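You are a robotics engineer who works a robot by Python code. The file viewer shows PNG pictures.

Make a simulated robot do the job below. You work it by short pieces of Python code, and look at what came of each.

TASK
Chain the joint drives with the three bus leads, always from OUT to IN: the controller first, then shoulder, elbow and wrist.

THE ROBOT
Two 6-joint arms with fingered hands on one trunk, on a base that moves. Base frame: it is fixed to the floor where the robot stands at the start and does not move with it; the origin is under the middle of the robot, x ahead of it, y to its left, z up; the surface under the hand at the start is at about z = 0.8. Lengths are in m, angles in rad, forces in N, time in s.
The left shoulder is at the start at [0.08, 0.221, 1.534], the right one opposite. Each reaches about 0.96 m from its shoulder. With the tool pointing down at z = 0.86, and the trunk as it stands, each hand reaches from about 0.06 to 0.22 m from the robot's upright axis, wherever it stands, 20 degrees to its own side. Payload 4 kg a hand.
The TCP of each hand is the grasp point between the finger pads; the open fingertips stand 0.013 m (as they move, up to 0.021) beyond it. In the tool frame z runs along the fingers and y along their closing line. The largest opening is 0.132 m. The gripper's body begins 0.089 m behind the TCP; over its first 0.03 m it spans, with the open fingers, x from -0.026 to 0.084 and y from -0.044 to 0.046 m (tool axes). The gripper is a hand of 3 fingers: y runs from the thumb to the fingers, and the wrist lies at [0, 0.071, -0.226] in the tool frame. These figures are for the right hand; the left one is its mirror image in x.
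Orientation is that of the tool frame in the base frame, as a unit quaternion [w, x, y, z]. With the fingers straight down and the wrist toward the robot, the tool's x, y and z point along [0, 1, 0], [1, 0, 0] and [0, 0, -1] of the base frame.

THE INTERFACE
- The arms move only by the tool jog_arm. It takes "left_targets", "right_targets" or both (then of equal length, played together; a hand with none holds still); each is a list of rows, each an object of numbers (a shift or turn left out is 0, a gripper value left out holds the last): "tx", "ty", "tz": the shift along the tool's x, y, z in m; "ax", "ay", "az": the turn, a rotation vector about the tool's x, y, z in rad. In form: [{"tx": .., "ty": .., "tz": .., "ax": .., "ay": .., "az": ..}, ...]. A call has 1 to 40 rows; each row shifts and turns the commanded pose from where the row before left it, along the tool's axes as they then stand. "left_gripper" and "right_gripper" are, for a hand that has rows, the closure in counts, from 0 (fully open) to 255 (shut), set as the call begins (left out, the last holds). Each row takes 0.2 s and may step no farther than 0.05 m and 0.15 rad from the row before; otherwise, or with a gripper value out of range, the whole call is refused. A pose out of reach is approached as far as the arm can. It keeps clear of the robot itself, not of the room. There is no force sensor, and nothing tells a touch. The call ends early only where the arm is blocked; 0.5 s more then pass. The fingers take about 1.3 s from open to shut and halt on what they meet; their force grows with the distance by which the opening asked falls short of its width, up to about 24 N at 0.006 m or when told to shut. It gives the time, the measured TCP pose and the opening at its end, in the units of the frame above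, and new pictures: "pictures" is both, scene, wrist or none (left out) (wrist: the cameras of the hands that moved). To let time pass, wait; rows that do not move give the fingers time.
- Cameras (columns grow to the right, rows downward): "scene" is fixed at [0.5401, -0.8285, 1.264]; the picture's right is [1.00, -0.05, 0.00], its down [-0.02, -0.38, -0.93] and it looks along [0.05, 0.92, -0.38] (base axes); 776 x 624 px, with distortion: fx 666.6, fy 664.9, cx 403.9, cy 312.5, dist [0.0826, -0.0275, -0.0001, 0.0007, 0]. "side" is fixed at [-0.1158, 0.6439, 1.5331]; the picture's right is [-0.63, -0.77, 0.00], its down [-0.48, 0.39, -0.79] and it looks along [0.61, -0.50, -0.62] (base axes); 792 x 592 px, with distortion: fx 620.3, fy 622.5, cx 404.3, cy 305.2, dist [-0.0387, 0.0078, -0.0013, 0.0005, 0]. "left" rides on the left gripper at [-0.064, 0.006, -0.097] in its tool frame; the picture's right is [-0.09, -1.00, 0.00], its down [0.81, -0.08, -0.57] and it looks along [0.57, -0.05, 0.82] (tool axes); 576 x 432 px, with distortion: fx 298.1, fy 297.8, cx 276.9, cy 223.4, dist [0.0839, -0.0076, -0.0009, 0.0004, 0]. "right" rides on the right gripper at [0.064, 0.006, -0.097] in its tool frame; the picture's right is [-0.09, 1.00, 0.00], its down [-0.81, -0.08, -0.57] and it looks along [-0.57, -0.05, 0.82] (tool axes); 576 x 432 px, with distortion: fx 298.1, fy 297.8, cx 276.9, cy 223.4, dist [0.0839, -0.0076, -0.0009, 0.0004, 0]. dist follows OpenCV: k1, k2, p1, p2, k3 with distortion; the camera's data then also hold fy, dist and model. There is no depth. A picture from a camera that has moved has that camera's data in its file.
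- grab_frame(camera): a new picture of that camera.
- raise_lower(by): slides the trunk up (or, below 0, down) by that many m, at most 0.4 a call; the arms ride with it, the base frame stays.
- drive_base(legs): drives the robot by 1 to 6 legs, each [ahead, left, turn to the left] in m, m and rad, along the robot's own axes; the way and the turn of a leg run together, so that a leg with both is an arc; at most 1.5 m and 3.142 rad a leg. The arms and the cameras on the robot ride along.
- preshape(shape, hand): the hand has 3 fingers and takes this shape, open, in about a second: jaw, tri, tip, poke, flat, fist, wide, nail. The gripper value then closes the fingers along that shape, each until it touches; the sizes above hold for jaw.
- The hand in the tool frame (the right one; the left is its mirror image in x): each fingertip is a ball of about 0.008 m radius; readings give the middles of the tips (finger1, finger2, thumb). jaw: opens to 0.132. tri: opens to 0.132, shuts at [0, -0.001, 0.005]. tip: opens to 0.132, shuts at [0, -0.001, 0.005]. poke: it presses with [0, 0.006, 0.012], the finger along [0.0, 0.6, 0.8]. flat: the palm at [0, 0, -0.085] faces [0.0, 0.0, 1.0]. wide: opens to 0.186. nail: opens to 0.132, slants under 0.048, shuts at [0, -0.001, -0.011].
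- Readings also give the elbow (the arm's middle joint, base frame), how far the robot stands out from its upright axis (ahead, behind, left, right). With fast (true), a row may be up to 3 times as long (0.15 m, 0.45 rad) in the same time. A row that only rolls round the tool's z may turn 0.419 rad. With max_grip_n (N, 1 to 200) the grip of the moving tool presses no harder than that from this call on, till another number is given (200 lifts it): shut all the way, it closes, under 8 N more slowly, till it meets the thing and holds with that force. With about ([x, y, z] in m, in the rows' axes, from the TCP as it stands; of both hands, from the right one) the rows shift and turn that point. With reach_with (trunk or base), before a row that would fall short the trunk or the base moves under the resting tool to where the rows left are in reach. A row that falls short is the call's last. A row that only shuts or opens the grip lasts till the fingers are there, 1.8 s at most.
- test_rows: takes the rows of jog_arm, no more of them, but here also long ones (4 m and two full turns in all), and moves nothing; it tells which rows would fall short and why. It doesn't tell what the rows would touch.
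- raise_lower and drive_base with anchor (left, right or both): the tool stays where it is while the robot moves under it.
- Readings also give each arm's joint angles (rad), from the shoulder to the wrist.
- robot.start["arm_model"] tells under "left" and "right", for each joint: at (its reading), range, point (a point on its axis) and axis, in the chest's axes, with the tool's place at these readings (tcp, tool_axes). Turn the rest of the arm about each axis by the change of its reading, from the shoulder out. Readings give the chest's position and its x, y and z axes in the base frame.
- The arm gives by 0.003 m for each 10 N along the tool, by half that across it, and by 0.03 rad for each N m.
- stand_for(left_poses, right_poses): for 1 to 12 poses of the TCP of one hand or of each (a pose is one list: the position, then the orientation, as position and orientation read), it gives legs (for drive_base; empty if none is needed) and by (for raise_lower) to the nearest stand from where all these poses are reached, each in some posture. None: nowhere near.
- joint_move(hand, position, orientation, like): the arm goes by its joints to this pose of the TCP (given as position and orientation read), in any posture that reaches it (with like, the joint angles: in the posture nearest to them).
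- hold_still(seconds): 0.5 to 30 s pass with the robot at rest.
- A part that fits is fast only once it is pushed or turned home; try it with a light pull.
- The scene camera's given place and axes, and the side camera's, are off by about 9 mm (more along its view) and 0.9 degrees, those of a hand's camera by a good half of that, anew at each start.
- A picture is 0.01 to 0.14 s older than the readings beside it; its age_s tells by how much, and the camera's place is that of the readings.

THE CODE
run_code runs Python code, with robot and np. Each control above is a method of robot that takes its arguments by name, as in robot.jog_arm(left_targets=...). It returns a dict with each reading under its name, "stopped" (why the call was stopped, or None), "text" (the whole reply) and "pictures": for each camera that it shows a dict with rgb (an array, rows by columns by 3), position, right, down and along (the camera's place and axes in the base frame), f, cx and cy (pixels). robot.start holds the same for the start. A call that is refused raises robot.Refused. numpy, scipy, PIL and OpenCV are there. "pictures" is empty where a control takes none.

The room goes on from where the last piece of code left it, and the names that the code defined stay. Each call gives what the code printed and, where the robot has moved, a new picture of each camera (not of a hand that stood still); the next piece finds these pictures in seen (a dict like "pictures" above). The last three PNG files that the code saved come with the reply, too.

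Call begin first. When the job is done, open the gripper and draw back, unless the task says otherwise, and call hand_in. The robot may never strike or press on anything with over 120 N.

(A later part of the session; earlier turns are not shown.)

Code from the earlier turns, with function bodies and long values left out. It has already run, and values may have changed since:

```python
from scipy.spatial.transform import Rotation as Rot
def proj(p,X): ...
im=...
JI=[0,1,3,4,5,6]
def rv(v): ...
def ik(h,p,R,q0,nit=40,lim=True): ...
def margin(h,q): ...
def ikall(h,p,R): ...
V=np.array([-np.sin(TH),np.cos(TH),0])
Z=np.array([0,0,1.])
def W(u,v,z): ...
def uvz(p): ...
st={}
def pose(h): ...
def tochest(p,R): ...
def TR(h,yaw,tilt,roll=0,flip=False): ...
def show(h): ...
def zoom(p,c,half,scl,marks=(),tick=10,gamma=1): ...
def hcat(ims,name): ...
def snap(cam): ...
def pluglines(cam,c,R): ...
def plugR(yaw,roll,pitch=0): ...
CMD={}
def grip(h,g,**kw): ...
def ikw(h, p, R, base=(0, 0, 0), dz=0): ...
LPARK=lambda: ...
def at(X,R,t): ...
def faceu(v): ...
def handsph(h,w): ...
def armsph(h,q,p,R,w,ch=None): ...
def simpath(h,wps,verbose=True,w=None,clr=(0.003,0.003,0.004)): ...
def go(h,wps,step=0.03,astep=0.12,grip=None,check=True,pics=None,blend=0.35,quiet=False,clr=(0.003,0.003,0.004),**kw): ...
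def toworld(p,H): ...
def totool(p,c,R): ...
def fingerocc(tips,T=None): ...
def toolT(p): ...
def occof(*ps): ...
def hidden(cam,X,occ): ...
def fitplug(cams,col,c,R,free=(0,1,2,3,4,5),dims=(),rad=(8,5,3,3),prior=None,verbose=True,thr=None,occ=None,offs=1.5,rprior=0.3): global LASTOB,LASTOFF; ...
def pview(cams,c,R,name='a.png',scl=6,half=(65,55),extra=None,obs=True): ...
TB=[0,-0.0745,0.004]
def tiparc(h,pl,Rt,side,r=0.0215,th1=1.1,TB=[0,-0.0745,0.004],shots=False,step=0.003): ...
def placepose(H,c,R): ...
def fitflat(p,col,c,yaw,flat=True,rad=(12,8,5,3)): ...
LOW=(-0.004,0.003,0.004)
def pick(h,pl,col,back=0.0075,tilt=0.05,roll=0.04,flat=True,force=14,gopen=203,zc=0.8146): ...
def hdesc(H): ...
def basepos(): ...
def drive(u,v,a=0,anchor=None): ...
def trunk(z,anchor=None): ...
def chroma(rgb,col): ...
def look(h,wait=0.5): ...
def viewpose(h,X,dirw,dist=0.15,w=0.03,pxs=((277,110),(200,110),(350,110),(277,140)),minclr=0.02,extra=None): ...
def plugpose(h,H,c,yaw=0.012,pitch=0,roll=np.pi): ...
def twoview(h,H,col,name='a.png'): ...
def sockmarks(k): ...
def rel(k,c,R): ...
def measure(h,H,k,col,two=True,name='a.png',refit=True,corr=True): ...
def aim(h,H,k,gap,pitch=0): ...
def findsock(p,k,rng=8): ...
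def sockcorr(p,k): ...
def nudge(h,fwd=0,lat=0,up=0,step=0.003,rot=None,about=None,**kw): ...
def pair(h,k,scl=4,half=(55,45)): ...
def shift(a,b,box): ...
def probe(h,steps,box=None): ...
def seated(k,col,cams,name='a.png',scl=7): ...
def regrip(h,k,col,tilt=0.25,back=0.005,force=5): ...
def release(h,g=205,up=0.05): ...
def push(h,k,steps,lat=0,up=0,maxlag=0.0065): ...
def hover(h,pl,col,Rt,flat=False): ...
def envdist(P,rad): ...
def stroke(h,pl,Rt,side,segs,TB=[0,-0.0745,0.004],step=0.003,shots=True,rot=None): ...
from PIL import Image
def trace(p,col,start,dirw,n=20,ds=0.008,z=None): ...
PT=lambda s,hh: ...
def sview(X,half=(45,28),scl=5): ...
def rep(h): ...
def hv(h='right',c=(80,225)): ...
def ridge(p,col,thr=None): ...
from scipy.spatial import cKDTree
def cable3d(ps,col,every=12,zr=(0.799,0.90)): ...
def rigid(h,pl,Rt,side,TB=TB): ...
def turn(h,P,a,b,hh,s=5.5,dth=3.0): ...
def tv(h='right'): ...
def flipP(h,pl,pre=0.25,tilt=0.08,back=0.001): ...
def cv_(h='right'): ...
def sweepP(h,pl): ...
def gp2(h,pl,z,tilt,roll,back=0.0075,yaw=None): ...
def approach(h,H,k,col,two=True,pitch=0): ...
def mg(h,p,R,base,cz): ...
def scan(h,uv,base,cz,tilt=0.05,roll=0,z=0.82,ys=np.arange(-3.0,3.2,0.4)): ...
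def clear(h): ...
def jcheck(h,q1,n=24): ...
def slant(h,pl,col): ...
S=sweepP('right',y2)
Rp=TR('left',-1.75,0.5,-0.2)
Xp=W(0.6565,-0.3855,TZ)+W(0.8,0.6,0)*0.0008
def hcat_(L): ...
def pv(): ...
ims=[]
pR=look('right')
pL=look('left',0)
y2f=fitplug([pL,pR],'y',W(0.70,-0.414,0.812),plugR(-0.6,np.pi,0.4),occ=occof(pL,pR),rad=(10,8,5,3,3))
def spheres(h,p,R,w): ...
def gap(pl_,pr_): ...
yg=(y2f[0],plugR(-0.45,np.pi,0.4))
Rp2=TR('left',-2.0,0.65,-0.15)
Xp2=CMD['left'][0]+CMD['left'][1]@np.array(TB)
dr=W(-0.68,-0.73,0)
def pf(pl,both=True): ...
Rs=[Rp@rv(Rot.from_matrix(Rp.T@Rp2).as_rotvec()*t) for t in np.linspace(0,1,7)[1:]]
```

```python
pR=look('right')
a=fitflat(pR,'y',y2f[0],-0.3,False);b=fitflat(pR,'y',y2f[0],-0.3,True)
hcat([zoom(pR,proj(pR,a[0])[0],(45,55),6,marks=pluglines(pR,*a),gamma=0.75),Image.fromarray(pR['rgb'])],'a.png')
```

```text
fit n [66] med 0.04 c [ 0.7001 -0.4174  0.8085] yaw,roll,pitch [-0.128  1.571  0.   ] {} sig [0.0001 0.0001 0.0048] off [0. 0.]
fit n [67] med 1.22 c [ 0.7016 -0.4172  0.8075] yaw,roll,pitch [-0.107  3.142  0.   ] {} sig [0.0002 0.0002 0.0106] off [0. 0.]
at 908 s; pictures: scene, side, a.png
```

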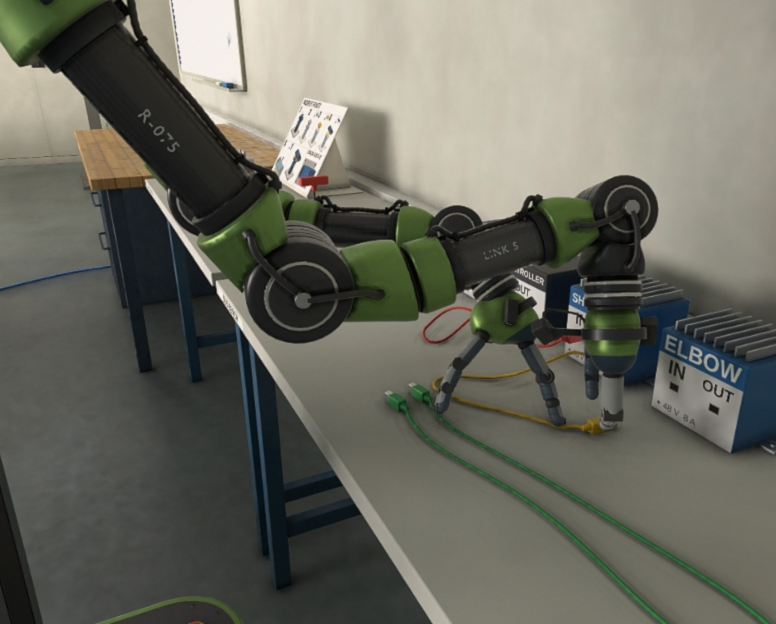

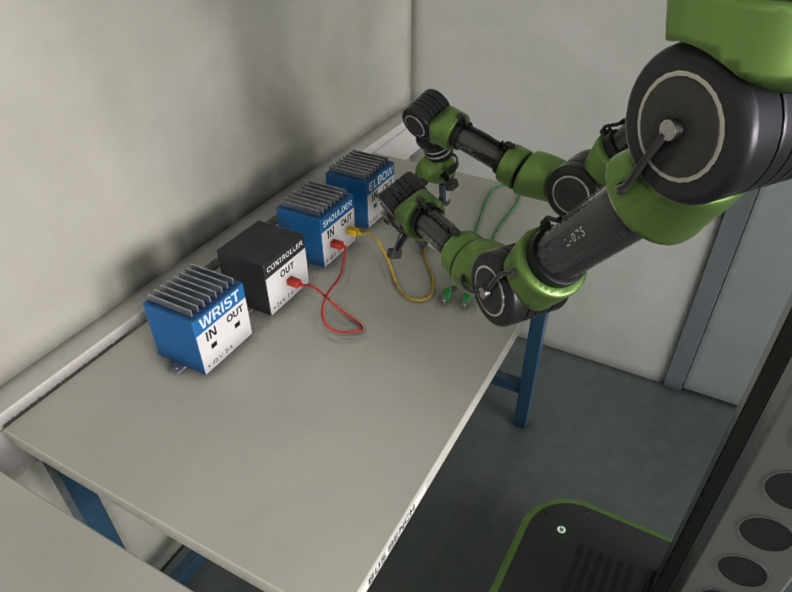

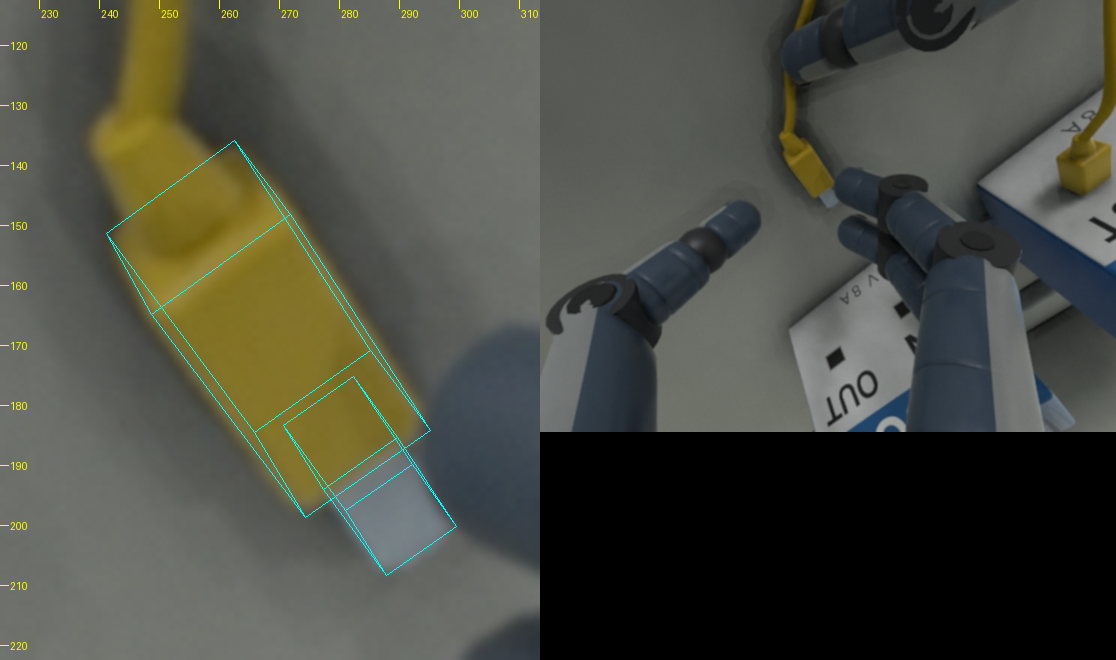

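```python
y2=a
go('left',[at(Xp2+Z*0.012,Rp2,TB),at(Xp2+Z*0.05+V*0.03,Rp2,TB),(W(0.58,-0.15,0.96),TR('left',-1.3,0.5,-0.2))],step=0.012,clr=LOW,quiet=True)
def TF(h,yaw,pitch,roll): return plugR(yaw,roll,pitch)@plugR(0,0).T@TR(h,0,0,0)
print(np.round(TF('left',-0.4,0,-1.0)-TR('left',-0.4,0,-1.0),3).max(),np.round(TF('right',0.3,0.2,0)-TR('right',0.3,0.2,0),3).max())
def iks(h,p,R): return [np.round(q[JI],2).tolist() for q in ikall(h,*tochest(p,R)) if q[5]<0]
for yaw in (0.0,0.3):
  for ro in (1.36,1.55):
    print('right',yaw,ro,iks('right',W(0.69,-0.40,0.88),TR('right',yaw,0,ro)))
for yaw in (-0.7,-0.4,-0.1):
  for pt,ro,z in ((0,-1.2,0.87),(-0.35,-0.9,0.836),(-0.35,-1.2,0.845)):
    print('left',yaw,pt,ro,iks('left',W(0.615,-0.375,z),TF('left',yaw,pt,ro)))
```

```text
0.0 0.0
right 0.0 1.36 [[0.46, 0.86, 0.38, 0.58, -1.57, -2.13]]
right 0.0 1.55 []
right 0.3 1.36 []
right 0.3 1.55 []
left -0.7 0 -1.2 []
left -0.7 -0.35 -0.9 []
left -0.7 -0.35 -1.2 []
left -0.4 0 -1.2 [[-0.52, 0.93, 0.29, 0.54, -1.21, -1.63]]
left -0.4 -0.35 -0.9 []
left -0.4 -0.35 -1.2 []
left -0.1 0 -1.2 [[-0.55, 0.59, 0.93, 0.46, -1.32, -1.19]]
left -0.1 -0.35 -0.9 []
left -0.1 -0.35 -1.2 []
at 913 s; pictures: scene, left, side
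```

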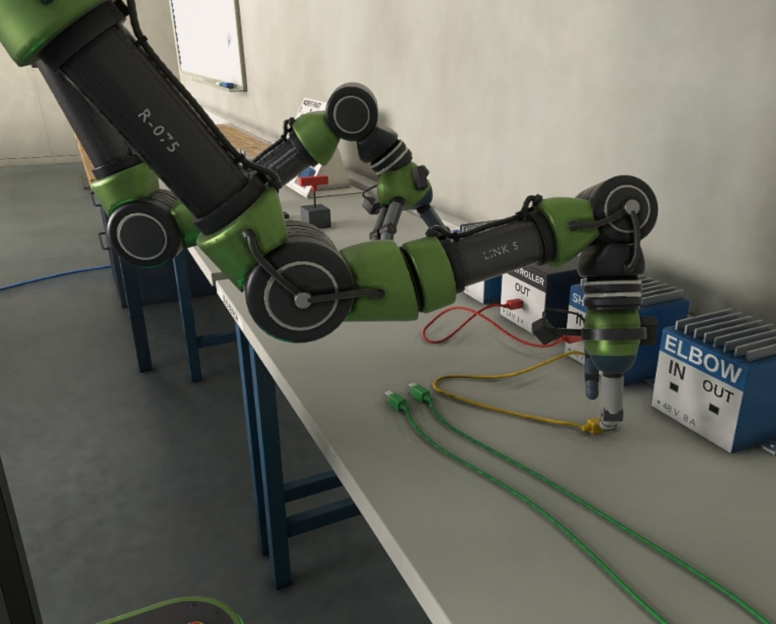

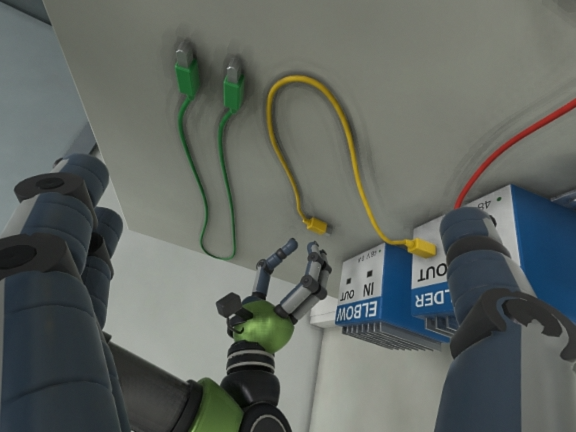

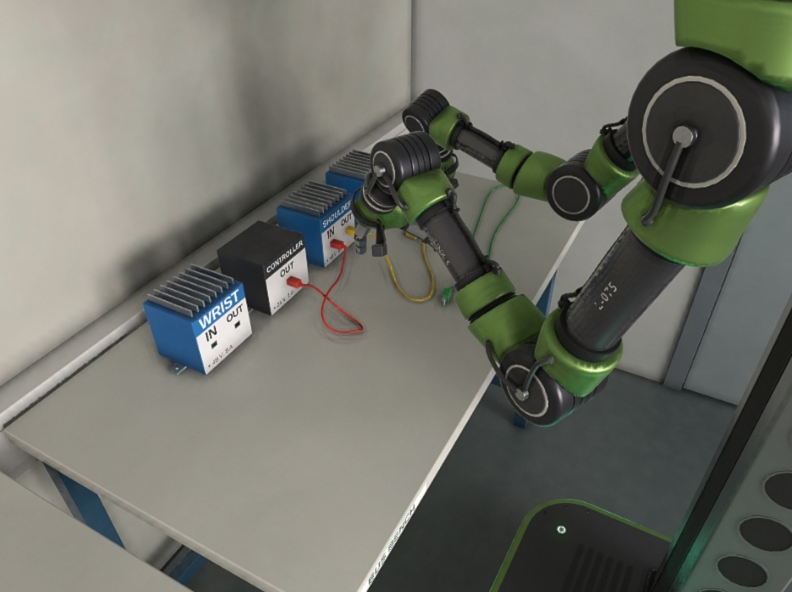

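```python
poses=[('right',W(0.696,-0.417,0.816),TR('right',-0.13,0.05)),('right',W(0.696,-0.417,0.851),TR('right',-0.13,0.05)),('right',W(0.69,-0.40,0.875),TR('right',0,0,1.5)),
 ('left',W(0.615,-0.38,0.87),TF('left',-0.4,0,-1.15)),('left',W(0.615,-0.38,0.838),TF('left',-0.25,-0.3,-0.85)),('left',W(0.615,-0.38,0.845),TF('left',-0.25,-0.3,-1.15)),
 ('right',W(0.67,-0.40,0.815),TR('right',-0.15,0.05,0.04)),('right',W(0.67,-0.40,0.85),TR('right',-0.15,0.05,0.04))]
for base,cz in (((0.06,-0.27,0),1.36),((0.06,-0.33,0),1.36),((0.06,-0.33,0),1.335),((0.09,-0.33,0),1.36),((0.06,-0.38,0),1.36),((0.06,-0.38,0),1.385)):
    o=[]
    for h,p_,R_ in poses:
        so=[q for q in ikw(h,p_,R_,base=base,dz=cz-1.533) if q[5]<0];o.append('--' if not so else '%.2f(e%.2f)'%(margin(h,so[0]),so[0][3]))
    print(base,cz,o)
```

```text
(0.06, -0.27, 0) 1.36 ['0.19(e1.07)', '0.11(e1.17)', '0.42(e0.79)', '0.38(e1.04)', '0.24(e0.79)', '0.32(e0.77)', '0.13(e1.20)', '0.05(e1.29)']
(0.06, -0.33, 0) 1.36 ['0.16(e0.96)', '0.08(e1.07)', '0.47(e0.86)', '0.30(e1.13)', '0.16(e0.94)', '0.24(e0.88)', '0.10(e1.09)', '0.02(e1.19)']
(0.06, -0.33, 0) 1.335 ['0.10(e1.04)', '0.02(e1.14)', '0.40(e0.98)', '0.24(e1.20)', '0.09(e1.03)', '0.16(e0.99)', '0.04(e1.17)', '--']
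(0.09, -0.33, 0) 1.36 ['0.10(e1.12)', '0.02(e1.22)', '0.41(e1.05)', '0.26(e1.27)', '0.10(e1.12)', '0.18(e1.07)', '0.04(e1.24)', '--']
(0.06, -0.38, 0) 1.36 ['0.17(e0.81)', '0.07(e0.94)', '0.52(e0.89)', '0.25(e1.16)', '0.12(e1.02)', '0.18(e0.93)', '0.10(e0.97)', '0.01(e1.08)']
(0.06, -0.38, 0) 1.385 ['0.24(e0.69)', '0.14(e0.85)', '0.59(e0.76)', '0.32(e1.08)', '0.20(e0.93)', '0.27(e0.81)', '0.17(e0.87)', '0.07(e1.00)']
at 913 s; pictures: none, as the robot has not moved
```

```python
go('right',(W(0.68,-0.38,0.90),TR('right',0.0,0.25,0.1)),quiet=True)
go('left',(W(0.58,-0.02,1.0),TR('left',-1.0,0.5,-0.2)),quiet=True)
trunk(1.37);drive(0.06,-0.28)
go('right',(W(0.693,-0.417,0.86),TR('right',-0.13,0.1,0.0)),quiet=True);p=look('right');y2=fitflat(p,'y',y2[0],-0.2,False)
HR=pick('right',y2,'y',back=0.004,roll=0,flat=False,force=12,gopen=205,zc=0.8160)
wps=[(W(0.695,-0.41,0.868),TR('right',0,0.05,0.5)),(W(0.69,-0.40,0.878),TR('right',0.0,0.0,1.1)),(W(0.69,-0.40,0.878),TR('right',0.0,0.0,1.55))]
print(simpath('right',wps));go('right',wps,astep=0.1,step=0.012)
```

```text
chest z 1.3684
base [ 0.0604 -0.2847  0.001 ] chest z 1.3697
fit n [63] med 0.26 c [ 0.7001 -0.4155  0.8085] yaw,roll,pitch [-0.123  1.571  0.   ] {} sig [0.0001 0.0001 0.006 ] off [0. 0.]
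fit n [70] med 0.2 c [ 0.6997 -0.4158  0.8085] yaw,roll,pitch [-0.119  1.571  0.   ] {} sig [0.0001 0.0001 0.0047] off [0. 0.]
corr [-0.0003 -0.0019  0.    ]
right at [ 0.6959 -0.4159  0.8148] err mm [ 0.5  0.  -1.2] rad [ 0.004  0.001 -0.006] w 0.0257
grip 255 w 0.0056 [[0.0115, 0.0127, 0.0062], [-0.0126, 0.0116, 0.0057], [0.0, -0.0132, 0.0041]]
expected in hand [-4.   0.6  7.2]
right at [ 0.6932 -0.4174  0.8507] err mm [-2.2 -1.4 -0.3] rad [ 0.003 -0.001 -0.006] w 0.0056
[[0.0115, 0.0127, 0.0062], [-0.0126, 0.0116, 0.0057], [0.0, -0.0132, 0.0041]] 0.0056
in hand c [-8.2 -1.6  9.7] axis [-0.988 -0.141  0.055] wide [-0.062  0.044 -0.997]
  q [-0.09  0.48  1.33 -0.21 -1.79 -1.5 ] margin 0.13 err 0.0000 clear table/box/arm mm [ 38.  84. 111.] [0, 6, 21]
  q [ 0.12  0.5   1.14  0.4  -1.68 -1.65] margin 0.13 err 0.0000 clear table/box/arm mm [ 46.  81. 189.] [2, 16, 20]
  q [ 0.22  0.61  0.68  0.83 -1.54 -1.92] margin 0.13 err 0.0001 clear table/box/arm mm [ 23.  78. 224.] [2, 16, 9]
True
right at [ 0.6899 -0.3992  0.8776] err mm [-0.1  0.8 -0.4] rad [ 0.002 -0.001 -0.003] w 0.0057
at 936 s; pictures: scene, right, left, side, a.png
```

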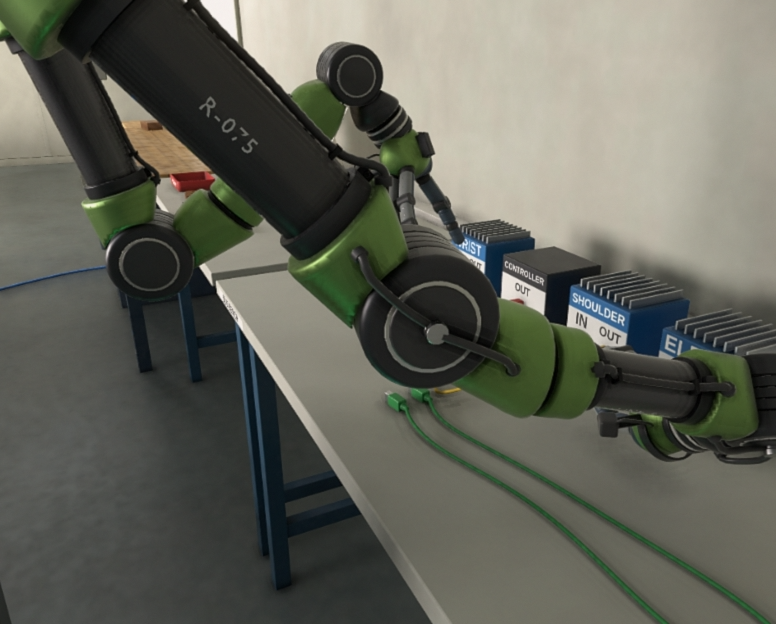

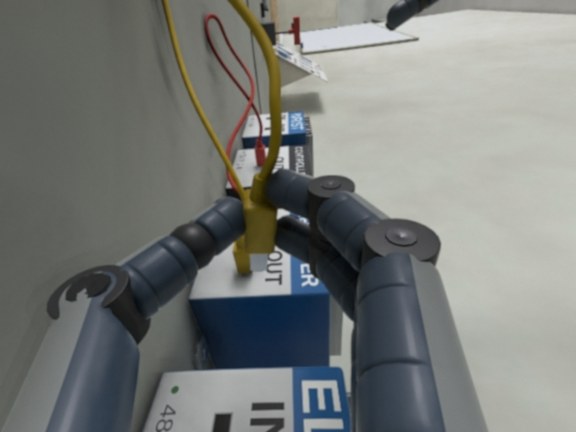

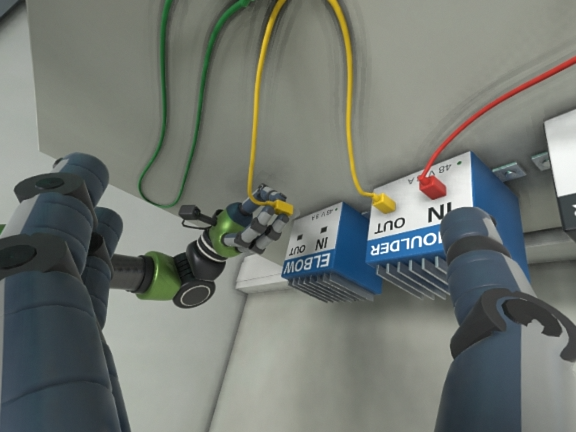

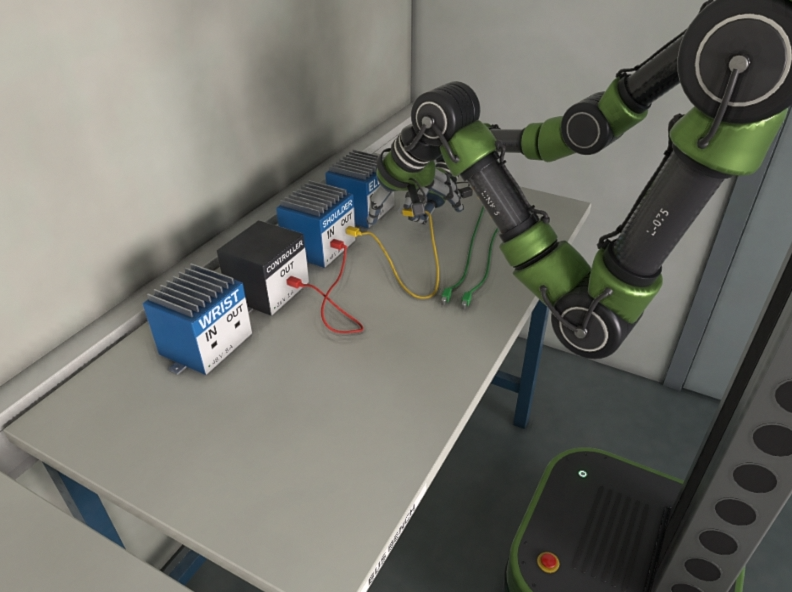

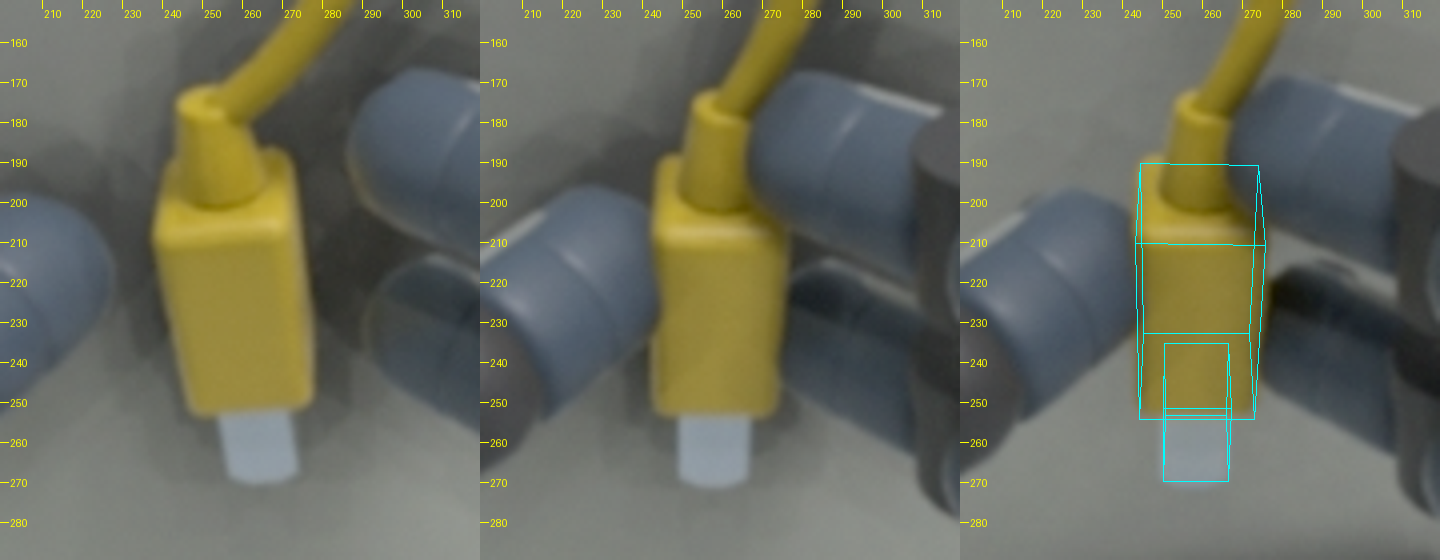

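```python
go('left',(W(0.62,-0.27,0.93),TR('left',-1.2,0.55,-0.1)),quiet=True);pA=look('left')
go('left',(W(0.60,-0.30,0.93),TR('left',-0.75,0.3,-0.7)),quiet=True);pB=look('left');pR=look('right',0)
def trace3d(cams,col,X0,d0,n=16,ds=0.008):
    maps=[]
    for p in cams:
        r=ridge(p,col);maps.append(cKDTree(r))
    X=np.array(X0);d=np.array(d0)/np.linalg.norm(d0);out=[]
    for i in range(n):
        e1=np.cross(d,Z);e1/=np.linalg.norm(e1);e2=np.cross(e1,d);g=np.arange(-0.006,0.00601,0.0003)
        A_,B_=np.meshgrid(g,g);C_=X+d*ds+A_.reshape(-1,1)*e1+B_.reshape(-1,1)*e2
        cost=(A_.ravel()**2+B_.ravel()**2)/0.003**2*0.5;nv=0
        for p,t in zip(cams,maps):
            cost=cost+np.minimum(t.query(proj(p,C_))[0],5)**2
        j=cost.argmin();Xn=C_[j];dn=(Xn-X)/np.linalg.norm(Xn-X);X=X+dn*ds;d=0.6*dn+0.4*d;d/=np.linalg.norm(d);out.append(np.r_[X,cost[j]])
    return np.array(out)
cw,Rw=toworld(pR,HR);cw,Rw=fitplug([pA,pB,pR],'y',cw,Rw,occ=occof(pA,pB,pR))
T3=trace3d([pA,pB,pR],'y',cw-Rw[:,0]*0.021,-Rw[:,0]+Z*0.25,n=16)
for i,t in enumerate(T3):print(21+8*(i+1),np.round(uvz(t[:3]),4),round(t[3],1))
hcat([zoom(p,(288,216),(288,216),1,marks=[proj(p,T3[:,:3])+[2,0]],tick=50) for p in (pA,pB)],'a.png')
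```

```text
fit n [25, 25, 43] med 0.23 c [ 0.6956 -0.3914  0.875 ] yaw,roll,pitch [-0.002  3.017 -0.171] {} sig [0.0005 0.0008 0.0004 0.0204 0.0088 0.03  ] off [ 0.8 -0.1 -1.3  0.3 -0.4 -0.3]
29 [ 0.6681 -0.3911  0.8828] 1.1
37 [ 0.6607 -0.3921  0.8857] 1.5
45 [ 0.6531 -0.3901  0.887 ] 1.5
53 [ 0.6467 -0.3853  0.8868] 4.1
61 [ 0.6414 -0.3793  0.8867] 2.8
69 [ 0.6371 -0.3727  0.8853] 2.5
77 [ 0.6332 -0.3661  0.8831] 2.1
85 [ 0.6292 -0.3599  0.88  ] 2.0
93 [ 0.625  -0.3541  0.8764] 1.5
101 [ 0.6215 -0.3479  0.8727] 2.0
109 [ 0.6172 -0.3427  0.8685] 2.4
117 [ 0.614  -0.3397  0.8618] 26.6
125 [ 0.6104 -0.337   0.8551] 25.5
133 [ 0.6062 -0.3328  0.8498] 25.4
141 [ 0.6017 -0.3273  0.8461] 25.6
149 [ 0.5973 -0.3222  0.8418] 25.4
at 940 s; pictures: scene, left, side, a.png
```

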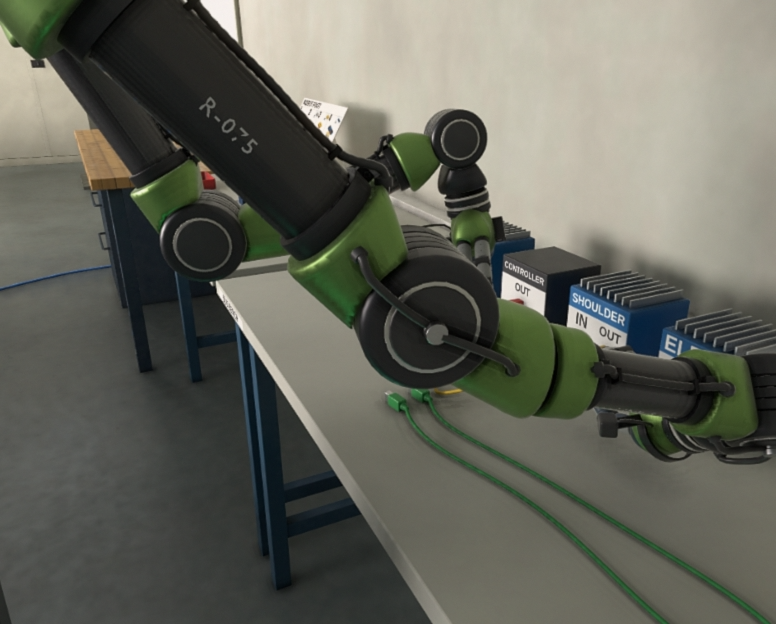

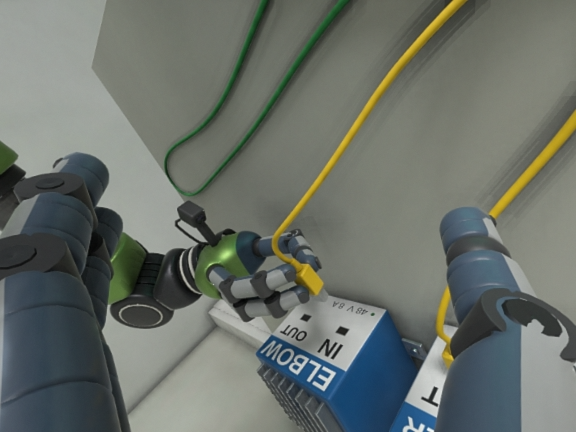

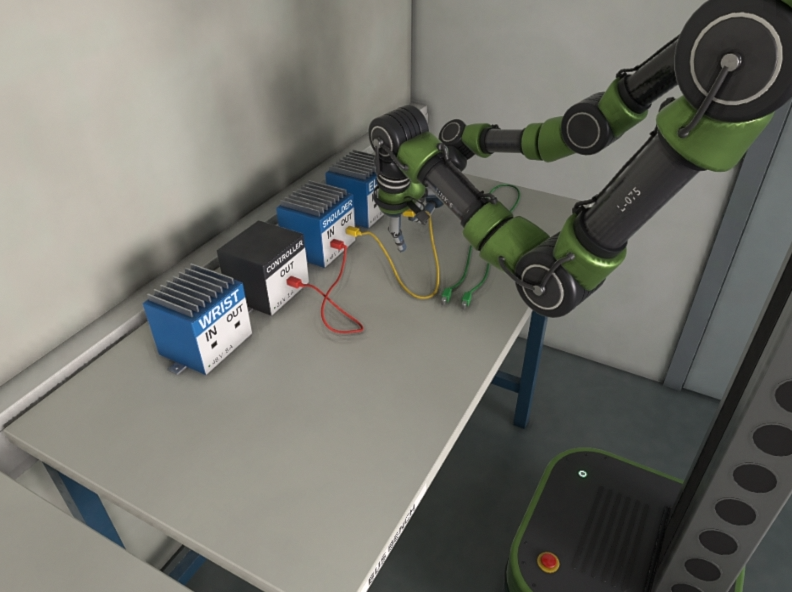

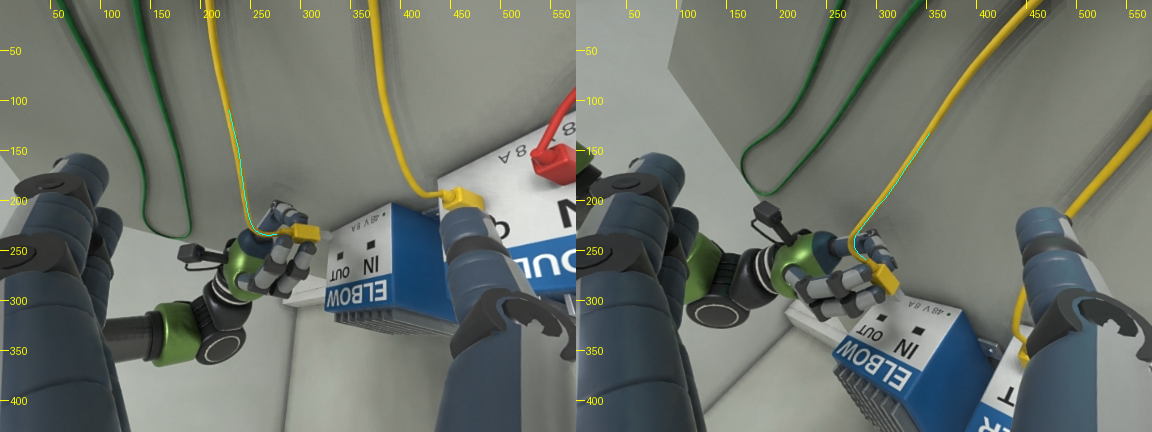

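```python
Xc=T3[7,:3];f=T3[5,:3]-T3[9,:3];f/=np.linalg.norm(f);fy,fp=np.arctan2(*uvz(f)[[1,0]]),np.arcsin(f[2]);print(fy,fp)
GP=[0,0,0.0040]
w0=st['left_grip_width']
for ro in (-1.0,-1.25,-1.4):
    Rg=TF('left',fy+0.15,fp,ro);tg=at(Xc,Rg,GP)
    st['left_grip_width']=0.035
    print(ro,simpath('left',[(tg[0]-Rg[:,2]*0.05+Z*0.015,Rg),tg],w=0.005))
    st['left_grip_width']=w0
for y,pt,ro,z in ((-0.4,-0.3,-0.7,0.836),(-0.4,-0.3,-1.0,0.84),(-0.7,-0.3,-0.8,0.836),(-0.2,-0.3,-0.8,0.836)):
    print(y,pt,ro,iks('left',W(0.615,-0.38,z),TF('left',y,pt,ro)))
```

```text
-1.006642153939636 0.40507666353669763
  q [-0.18  0.63  1.04  0.49 -1.56 -2.29] margin 0.25 err 0.0000 clear table/box/arm mm [89. 59. 55.] [0, 12, 0]
  q [-0.25  0.58  1.02  0.48 -1.46 -2.27] margin 0.25 err 0.0002 clear table/box/arm mm [50. 61. 35.] [0, 12, 8]
-1.0 True
  q [-0.15  0.99  0.21  0.68 -1.37 -2.6 ] margin 0.18 err 0.0020 clear table/box/arm mm [70. 25. 49.] [2, 16, 0]
  q [-0.21  1.06  0.03  0.73 -1.2  -2.67] margin 0.00 err 0.0320 clear table/box/arm mm [40. 27. 35.] [2, 16, 8]
-1.25 False
  q [-0.14  1.    0.14  0.74 -1.44 -2.65] margin 0.11 err 0.0499 clear table/box/arm mm [55. -3. 46.] [2, 16, 0]
  q [-0.2   0.95  0.14  0.77 -1.38 -2.64] margin 0.11 err 0.0499 clear table/box/arm mm [33.  3. 34.] [2, 16, 8]
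-1.4 False
-0.4 -0.3 -0.7 [[-0.43, 0.81, 0.59, 0.01, -1.7, -1.55]]
-0.4 -0.3 -1.0 [[-0.33, 0.82, 0.48, 0.28, -1.62, -1.63]]
-0.7 -0.3 -0.8 []
-0.2 -0.3 -0.8 [[-0.37, 0.68, 0.81, 0.16, -1.76, -1.38]]
at 940 s; pictures: none, as the robot has not moved
```

```python
go('left',(W(0.58,-0.20,0.95),TR('left',-0.9,0.45,-0.5)),quiet=True)
wps=[(W(0.685,-0.40,0.89),TR('right',0.0,0.05,1.0)),(W(0.68,-0.40,0.892),TR('right',0.0,0.1,0.45))]
print(simpath('right',wps));go('right',wps,astep=0.1,step=0.012)
def retrace(col,H,views):
    ps=[]
    for vw in views:
        go('left',vw,quiet=True);ps.append(look('left'))
    pR=look('right',0);cams=ps+[pR]
    cw,Rw=toworld(pR,H);cw,Rw=fitplug(cams,col,cw,Rw,occ=occof(*cams))
    T3=trace3d(cams,col,cw-Rw[:,0]*0.021,-Rw[:,0]+np.cross(Z,Rw[:,0])*0.35,n=13)
    for i,t in enumerate(T3):print(21+8*(i+1),np.round(uvz(t[:3]),4),round(t[3],1))
    hcat([zoom(p,(288,216),(288,216),1,marks=[proj(p,T3[:,:3])+[2,0]],tick=50) for p in ps],'a.png')
    return T3,(cw,Rw)
T3,plw=retrace('y',HR,[(W(0.60,-0.25,0.92),TR('left',-1.3,0.55,-0.2)),(W(0.61,-0.28,0.92),TR('left',-0.8,0.35,-0.8))])
```

```text
q [ 0.09  0.45  1.3   0.31 -1.73 -1.57] margin 0.28 err 0.0000 clear table/box/arm mm [ 28.  81. 182.] [2, 16, 9]
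  q [-0.13  0.43  1.48 -0.27 -1.86 -1.47] margin 0.14 err 0.0000 clear table/box/arm mm [ 66.  97. 156.] [1, 5, 10]
True
right at [ 0.6802 -0.4001  0.8925] err mm [ 0.2 -0.1  0.5] rad [-0.     0.     0.001] w 0.0057
fit n [10, 10, 51] med 0.15 c [ 0.6885 -0.3969  0.8821] yaw,roll,pitch [-0.13   1.957 -0.056] {} sig [0.001  0.0008 0.0009 0.0191 0.0215 0.0125] off [-5.8 -1.4 -1.7 -3.9  0.9  1. ]
29 [ 0.661  -0.3901  0.8843] 1.6
37 [ 0.6541 -0.3863  0.8857] 0.7
45 [ 0.6468 -0.3829  0.8854] 0.4
53 [ 0.6406 -0.3791  0.8821] 1.5
61 [ 0.6354 -0.3746  0.8781] 1.0
69 [ 0.6314 -0.3696  0.8733] 1.0
77 [ 0.6273 -0.3651  0.8681] 0.3
85 [ 0.6228 -0.3608  0.863 ] 0.4
93 [ 0.6183 -0.3568  0.8578] 1.0
101 [ 0.6152 -0.3543  0.8509] 6.0
109 [ 0.6099 -0.3513  0.8456] 25.9
117 [ 0.6053 -0.3471  0.8406] 25.9
125 [ 0.6003 -0.3427  0.8363] 26.2
at 949 s; pictures: scene, right, left, side, a.png
```

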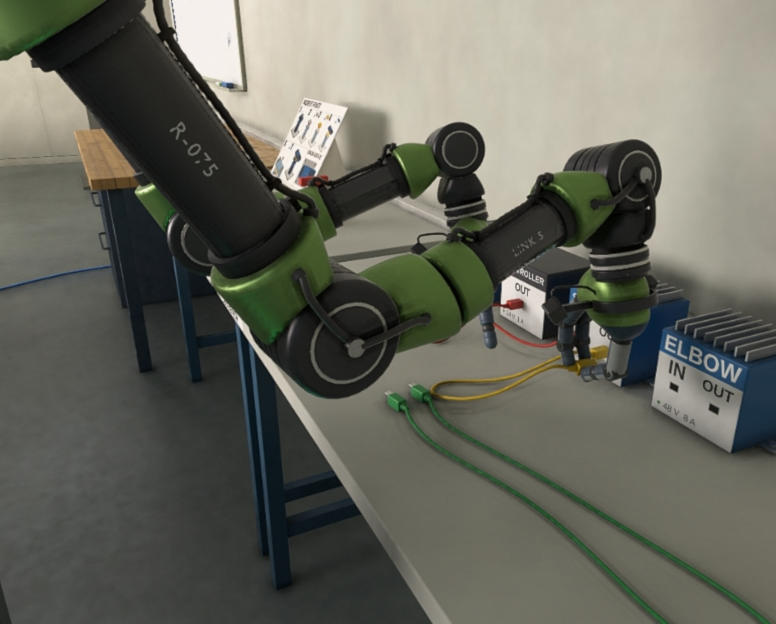

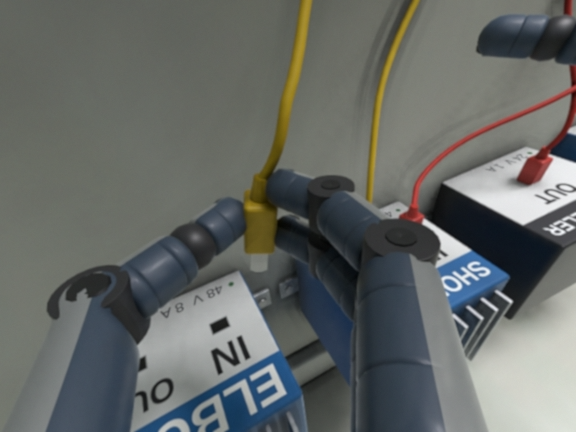

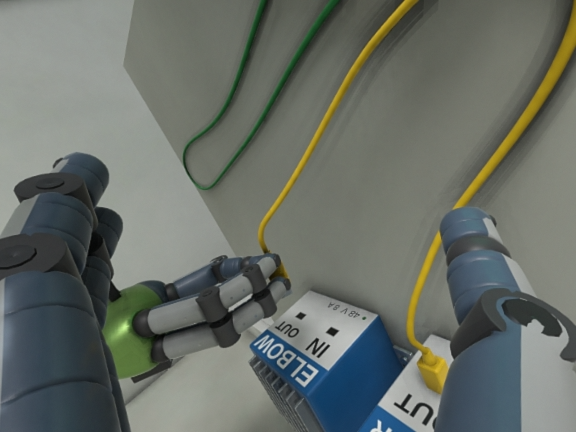

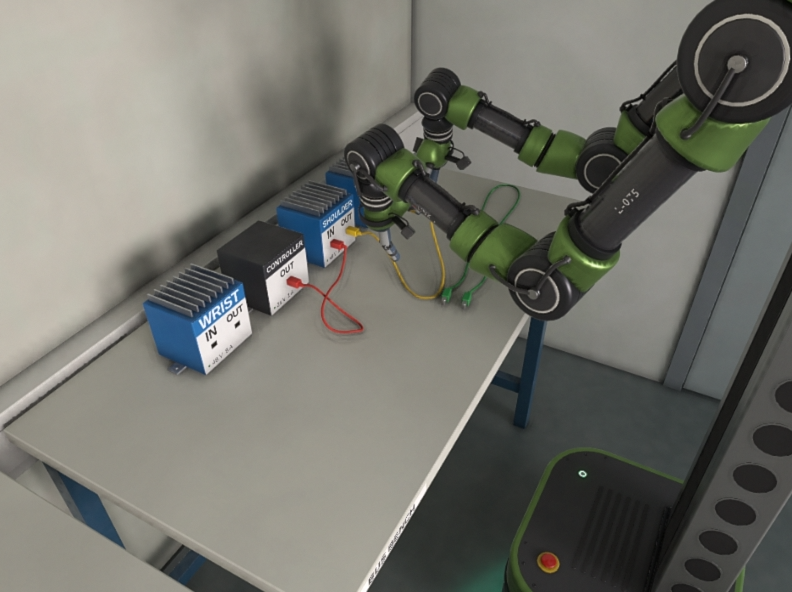

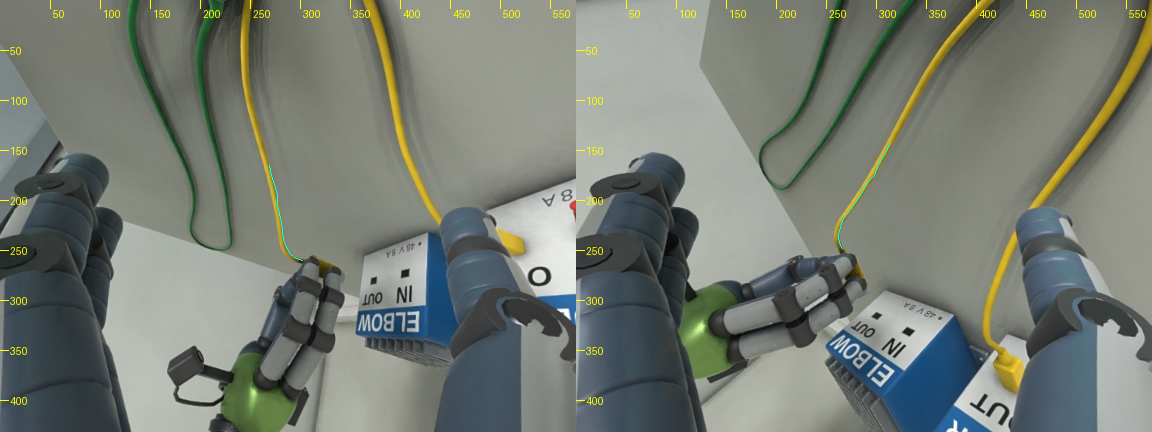

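```python
ps={c:snap(c) for c in ['scene','side','left','right']}
from PIL import Image
hcat([Image.fromarray(ps['left']['rgb']),Image.fromarray(ps['right']['rgb'])],'a.png')
Image.fromarray(ps['scene']['rgb']).save('b.png');Image.fromarray(ps['side']['rgb']).save('c.png')
```

```text
at 949 s; pictures: a.png, b.png, c.png
```

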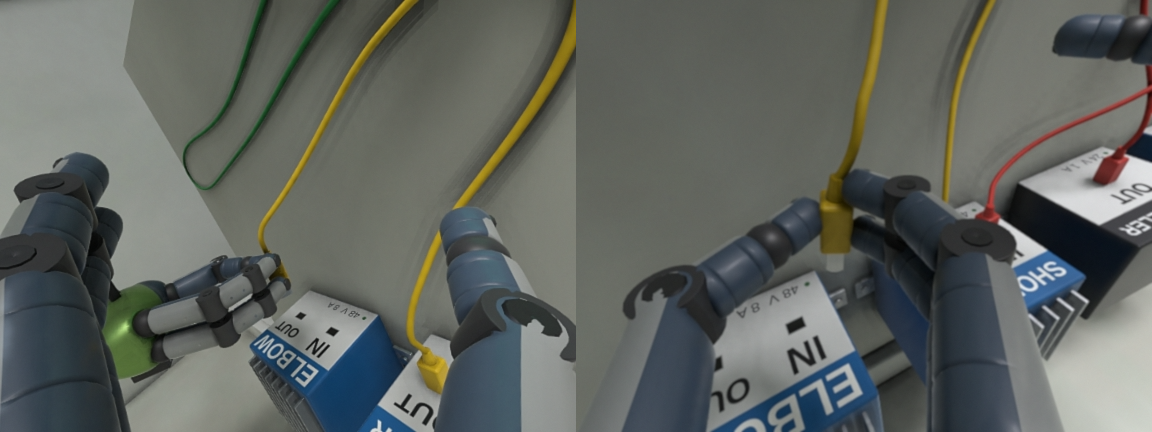

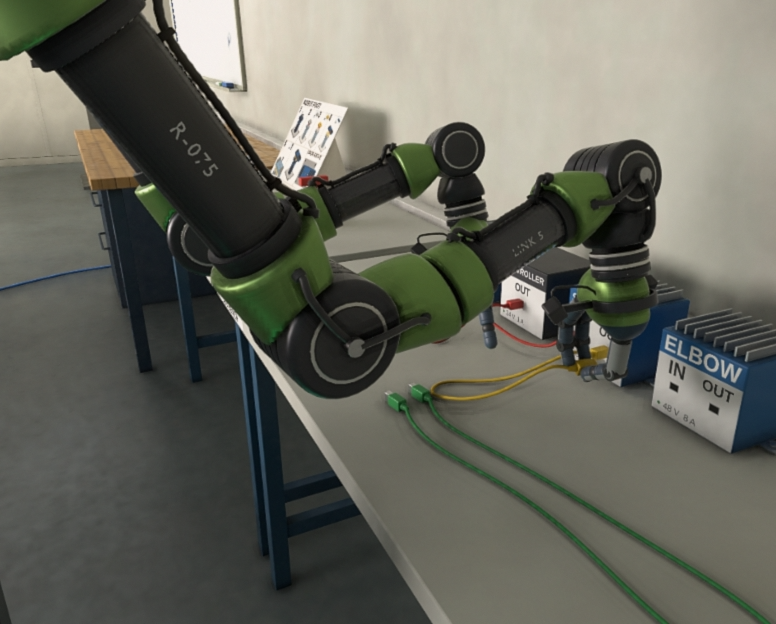

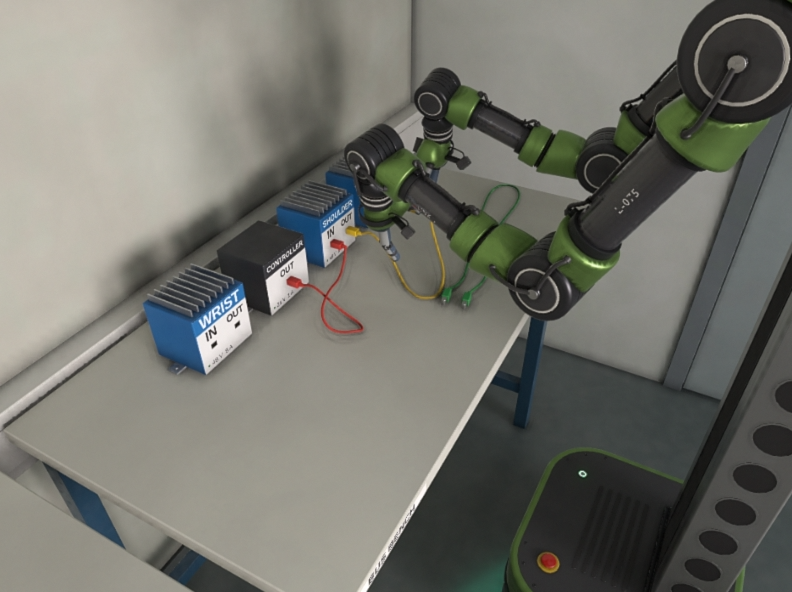

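```python
show('left');show('right');print(basepos(),st['chest position'])
for i,t in enumerate(T3):print(21+8*(i+1),np.round(uvz(t[:3]),4),round(t[3],1))
GP=[0,0,0.004]
def cpt(T,s,s0=29,ds=8):
    ss=s0+ds*np.arange(len(T));f=lambda s:np.array([np.interp(s,ss,T[:,j]) for j in range(3)])
    d=f(s-11)-f(s+11);d=uvz(d/np.linalg.norm(d));return f(s),np.arctan2(d[1],d[0]),np.arcsin(d[2])
for s in (58,70,83):
    X,yw,pt=cpt(T3,s);print(s,uvz(X),round(yw,2),round(pt,2))
    for rl in (-0.4,-0.6,-0.8,-1.0):
        g=at(X,TF('left',yw,pt,rl),GP);print('  ',rl,uvz(g[1][:,2]),iks('left',*g),gap(g,pose('right')))
```

```text
left uvz [ 0.6092 -0.2783  0.9202] z-axis [-0.2495 -0.7164 -0.6515] x [ 0.8305 -0.5044  0.2366] q [-0.183  0.353  1.59   0.218 -1.759 -1.892] w 0.1317
right uvz [ 0.6803 -0.4     0.8926] z-axis [ 0.0974  0.4332 -0.896 ] x [-0.9952  0.0422 -0.0878] q [-0.133  0.417  1.51  -0.271 -1.871 -1.47 ] w 0.0057
[ 0.0604 -0.2845  0.001 ] [0.1655, -0.2383, 1.368]
29 [ 0.661  -0.3901  0.8843] 1.6
37 [ 0.6541 -0.3863  0.8857] 0.7
45 [ 0.6468 -0.3829  0.8854] 0.4
53 [ 0.6406 -0.3791  0.8821] 1.5
61 [ 0.6354 -0.3746  0.8781] 1.0
69 [ 0.6314 -0.3696  0.8733] 1.0
77 [ 0.6273 -0.3651  0.8681] 0.3
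85 [ 0.6228 -0.3608  0.863 ] 0.4
93 [ 0.6183 -0.3568  0.8578] 1.0
101 [ 0.6152 -0.3543  0.8509] 6.0
109 [ 0.6099 -0.3513  0.8456] 25.9
117 [ 0.6053 -0.3471  0.8406] 25.9
125 [ 0.6003 -0.3427  0.8363] 26.2
58 [ 0.6373 -0.3763  0.8796] -0.73 0.55
   -0.4 [ 0.0989 -0.6088 -0.7871] [[-0.47, 0.27, 1.6, -0.16, -1.28, -1.75]] (30, 10, 14, np.float64(0.73), np.float64(0.14), 64, 104)
   -0.6 [-0.0547 -0.7068 -0.7053] [[-0.38, 0.32, 1.51, 0.09, -1.28, -1.9]] (32, 11, 10, np.float64(0.72), np.float64(0.14), 52, 100)
   -0.8 [-0.2061 -0.7766 -0.5954] [[-0.3, 0.39, 1.36, 0.32, -1.3, -2.04]] (26, 11, 10, np.float64(0.71), np.float64(0.14), 40, 98)
   -1.0 [-0.3492 -0.8154 -0.4617] [[-0.25, 0.48, 1.15, 0.53, -1.32, -2.19]] (23, 10, 10, np.float64(0.69), np.float64(0.14), 30, 83)
70 [ 0.6309 -0.369   0.8726] -0.83 0.67
   -0.4 [ 0.0966 -0.6835 -0.7235] [[-0.41, 0.2, 1.63, -0.03, -1.11, -1.88]] (42, 2, 9, np.float64(0.9), np.float64(0.14), 57, 105)
   -0.6 [-0.0727 -0.7579 -0.6483] [[-0.33, 0.27, 1.52, 0.23, -1.15, -2.07]] (42, 1, 4, np.float64(0.85), np.float64(0.14), 46, 101)
   -0.8 [-0.2392 -0.802  -0.5473] [[-0.26, 0.36, 1.35, 0.46, -1.21, -2.23]] (43, 11, 10, np.float64(0.77), np.float64(0.14), 36, 98)
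   -1.0 [-0.3961 -0.8142 -0.4244] [[-0.22, 0.47, 1.11, 0.66, -1.26, -2.39]] (40, 10, 10, np.float64(0.61), np.float64(0.14), 26, 83)
83 [ 0.6239 -0.3619  0.8643] -0.76 0.72
   -0.4 [ 0.1676 -0.699  -0.6952] [[-0.42, 0.13, 1.67, -0.07, -1.04, -1.79]] (54, 1, 8, np.float64(0.89), np.float64(0.14), 49, 115)
   -0.6 [ 0.0011 -0.7823 -0.623 ] [[-0.33, 0.2, 1.57, 0.22, -1.08, -2.01]] (54, 1, 8, np.float64(0.93), np.float64(0.14), 38, 110)
   -0.8 [-0.1654 -0.8343 -0.5259] [[-0.25, 0.28, 1.42, 0.47, -1.14, -2.2]] (55, 2, 8, np.float64(0.8), np.float64(0.14), 28, 108)
   -1.0 [-0.3253 -0.8531 -0.4078] [[-0.2, 0.39, 1.2, 0.68, -1.2, -2.37]] (55, 10, 10, np.float64(0.63), np.float64(0.14), 19, 98)
at 949 s; pictures: none, as the robot has not moved
```

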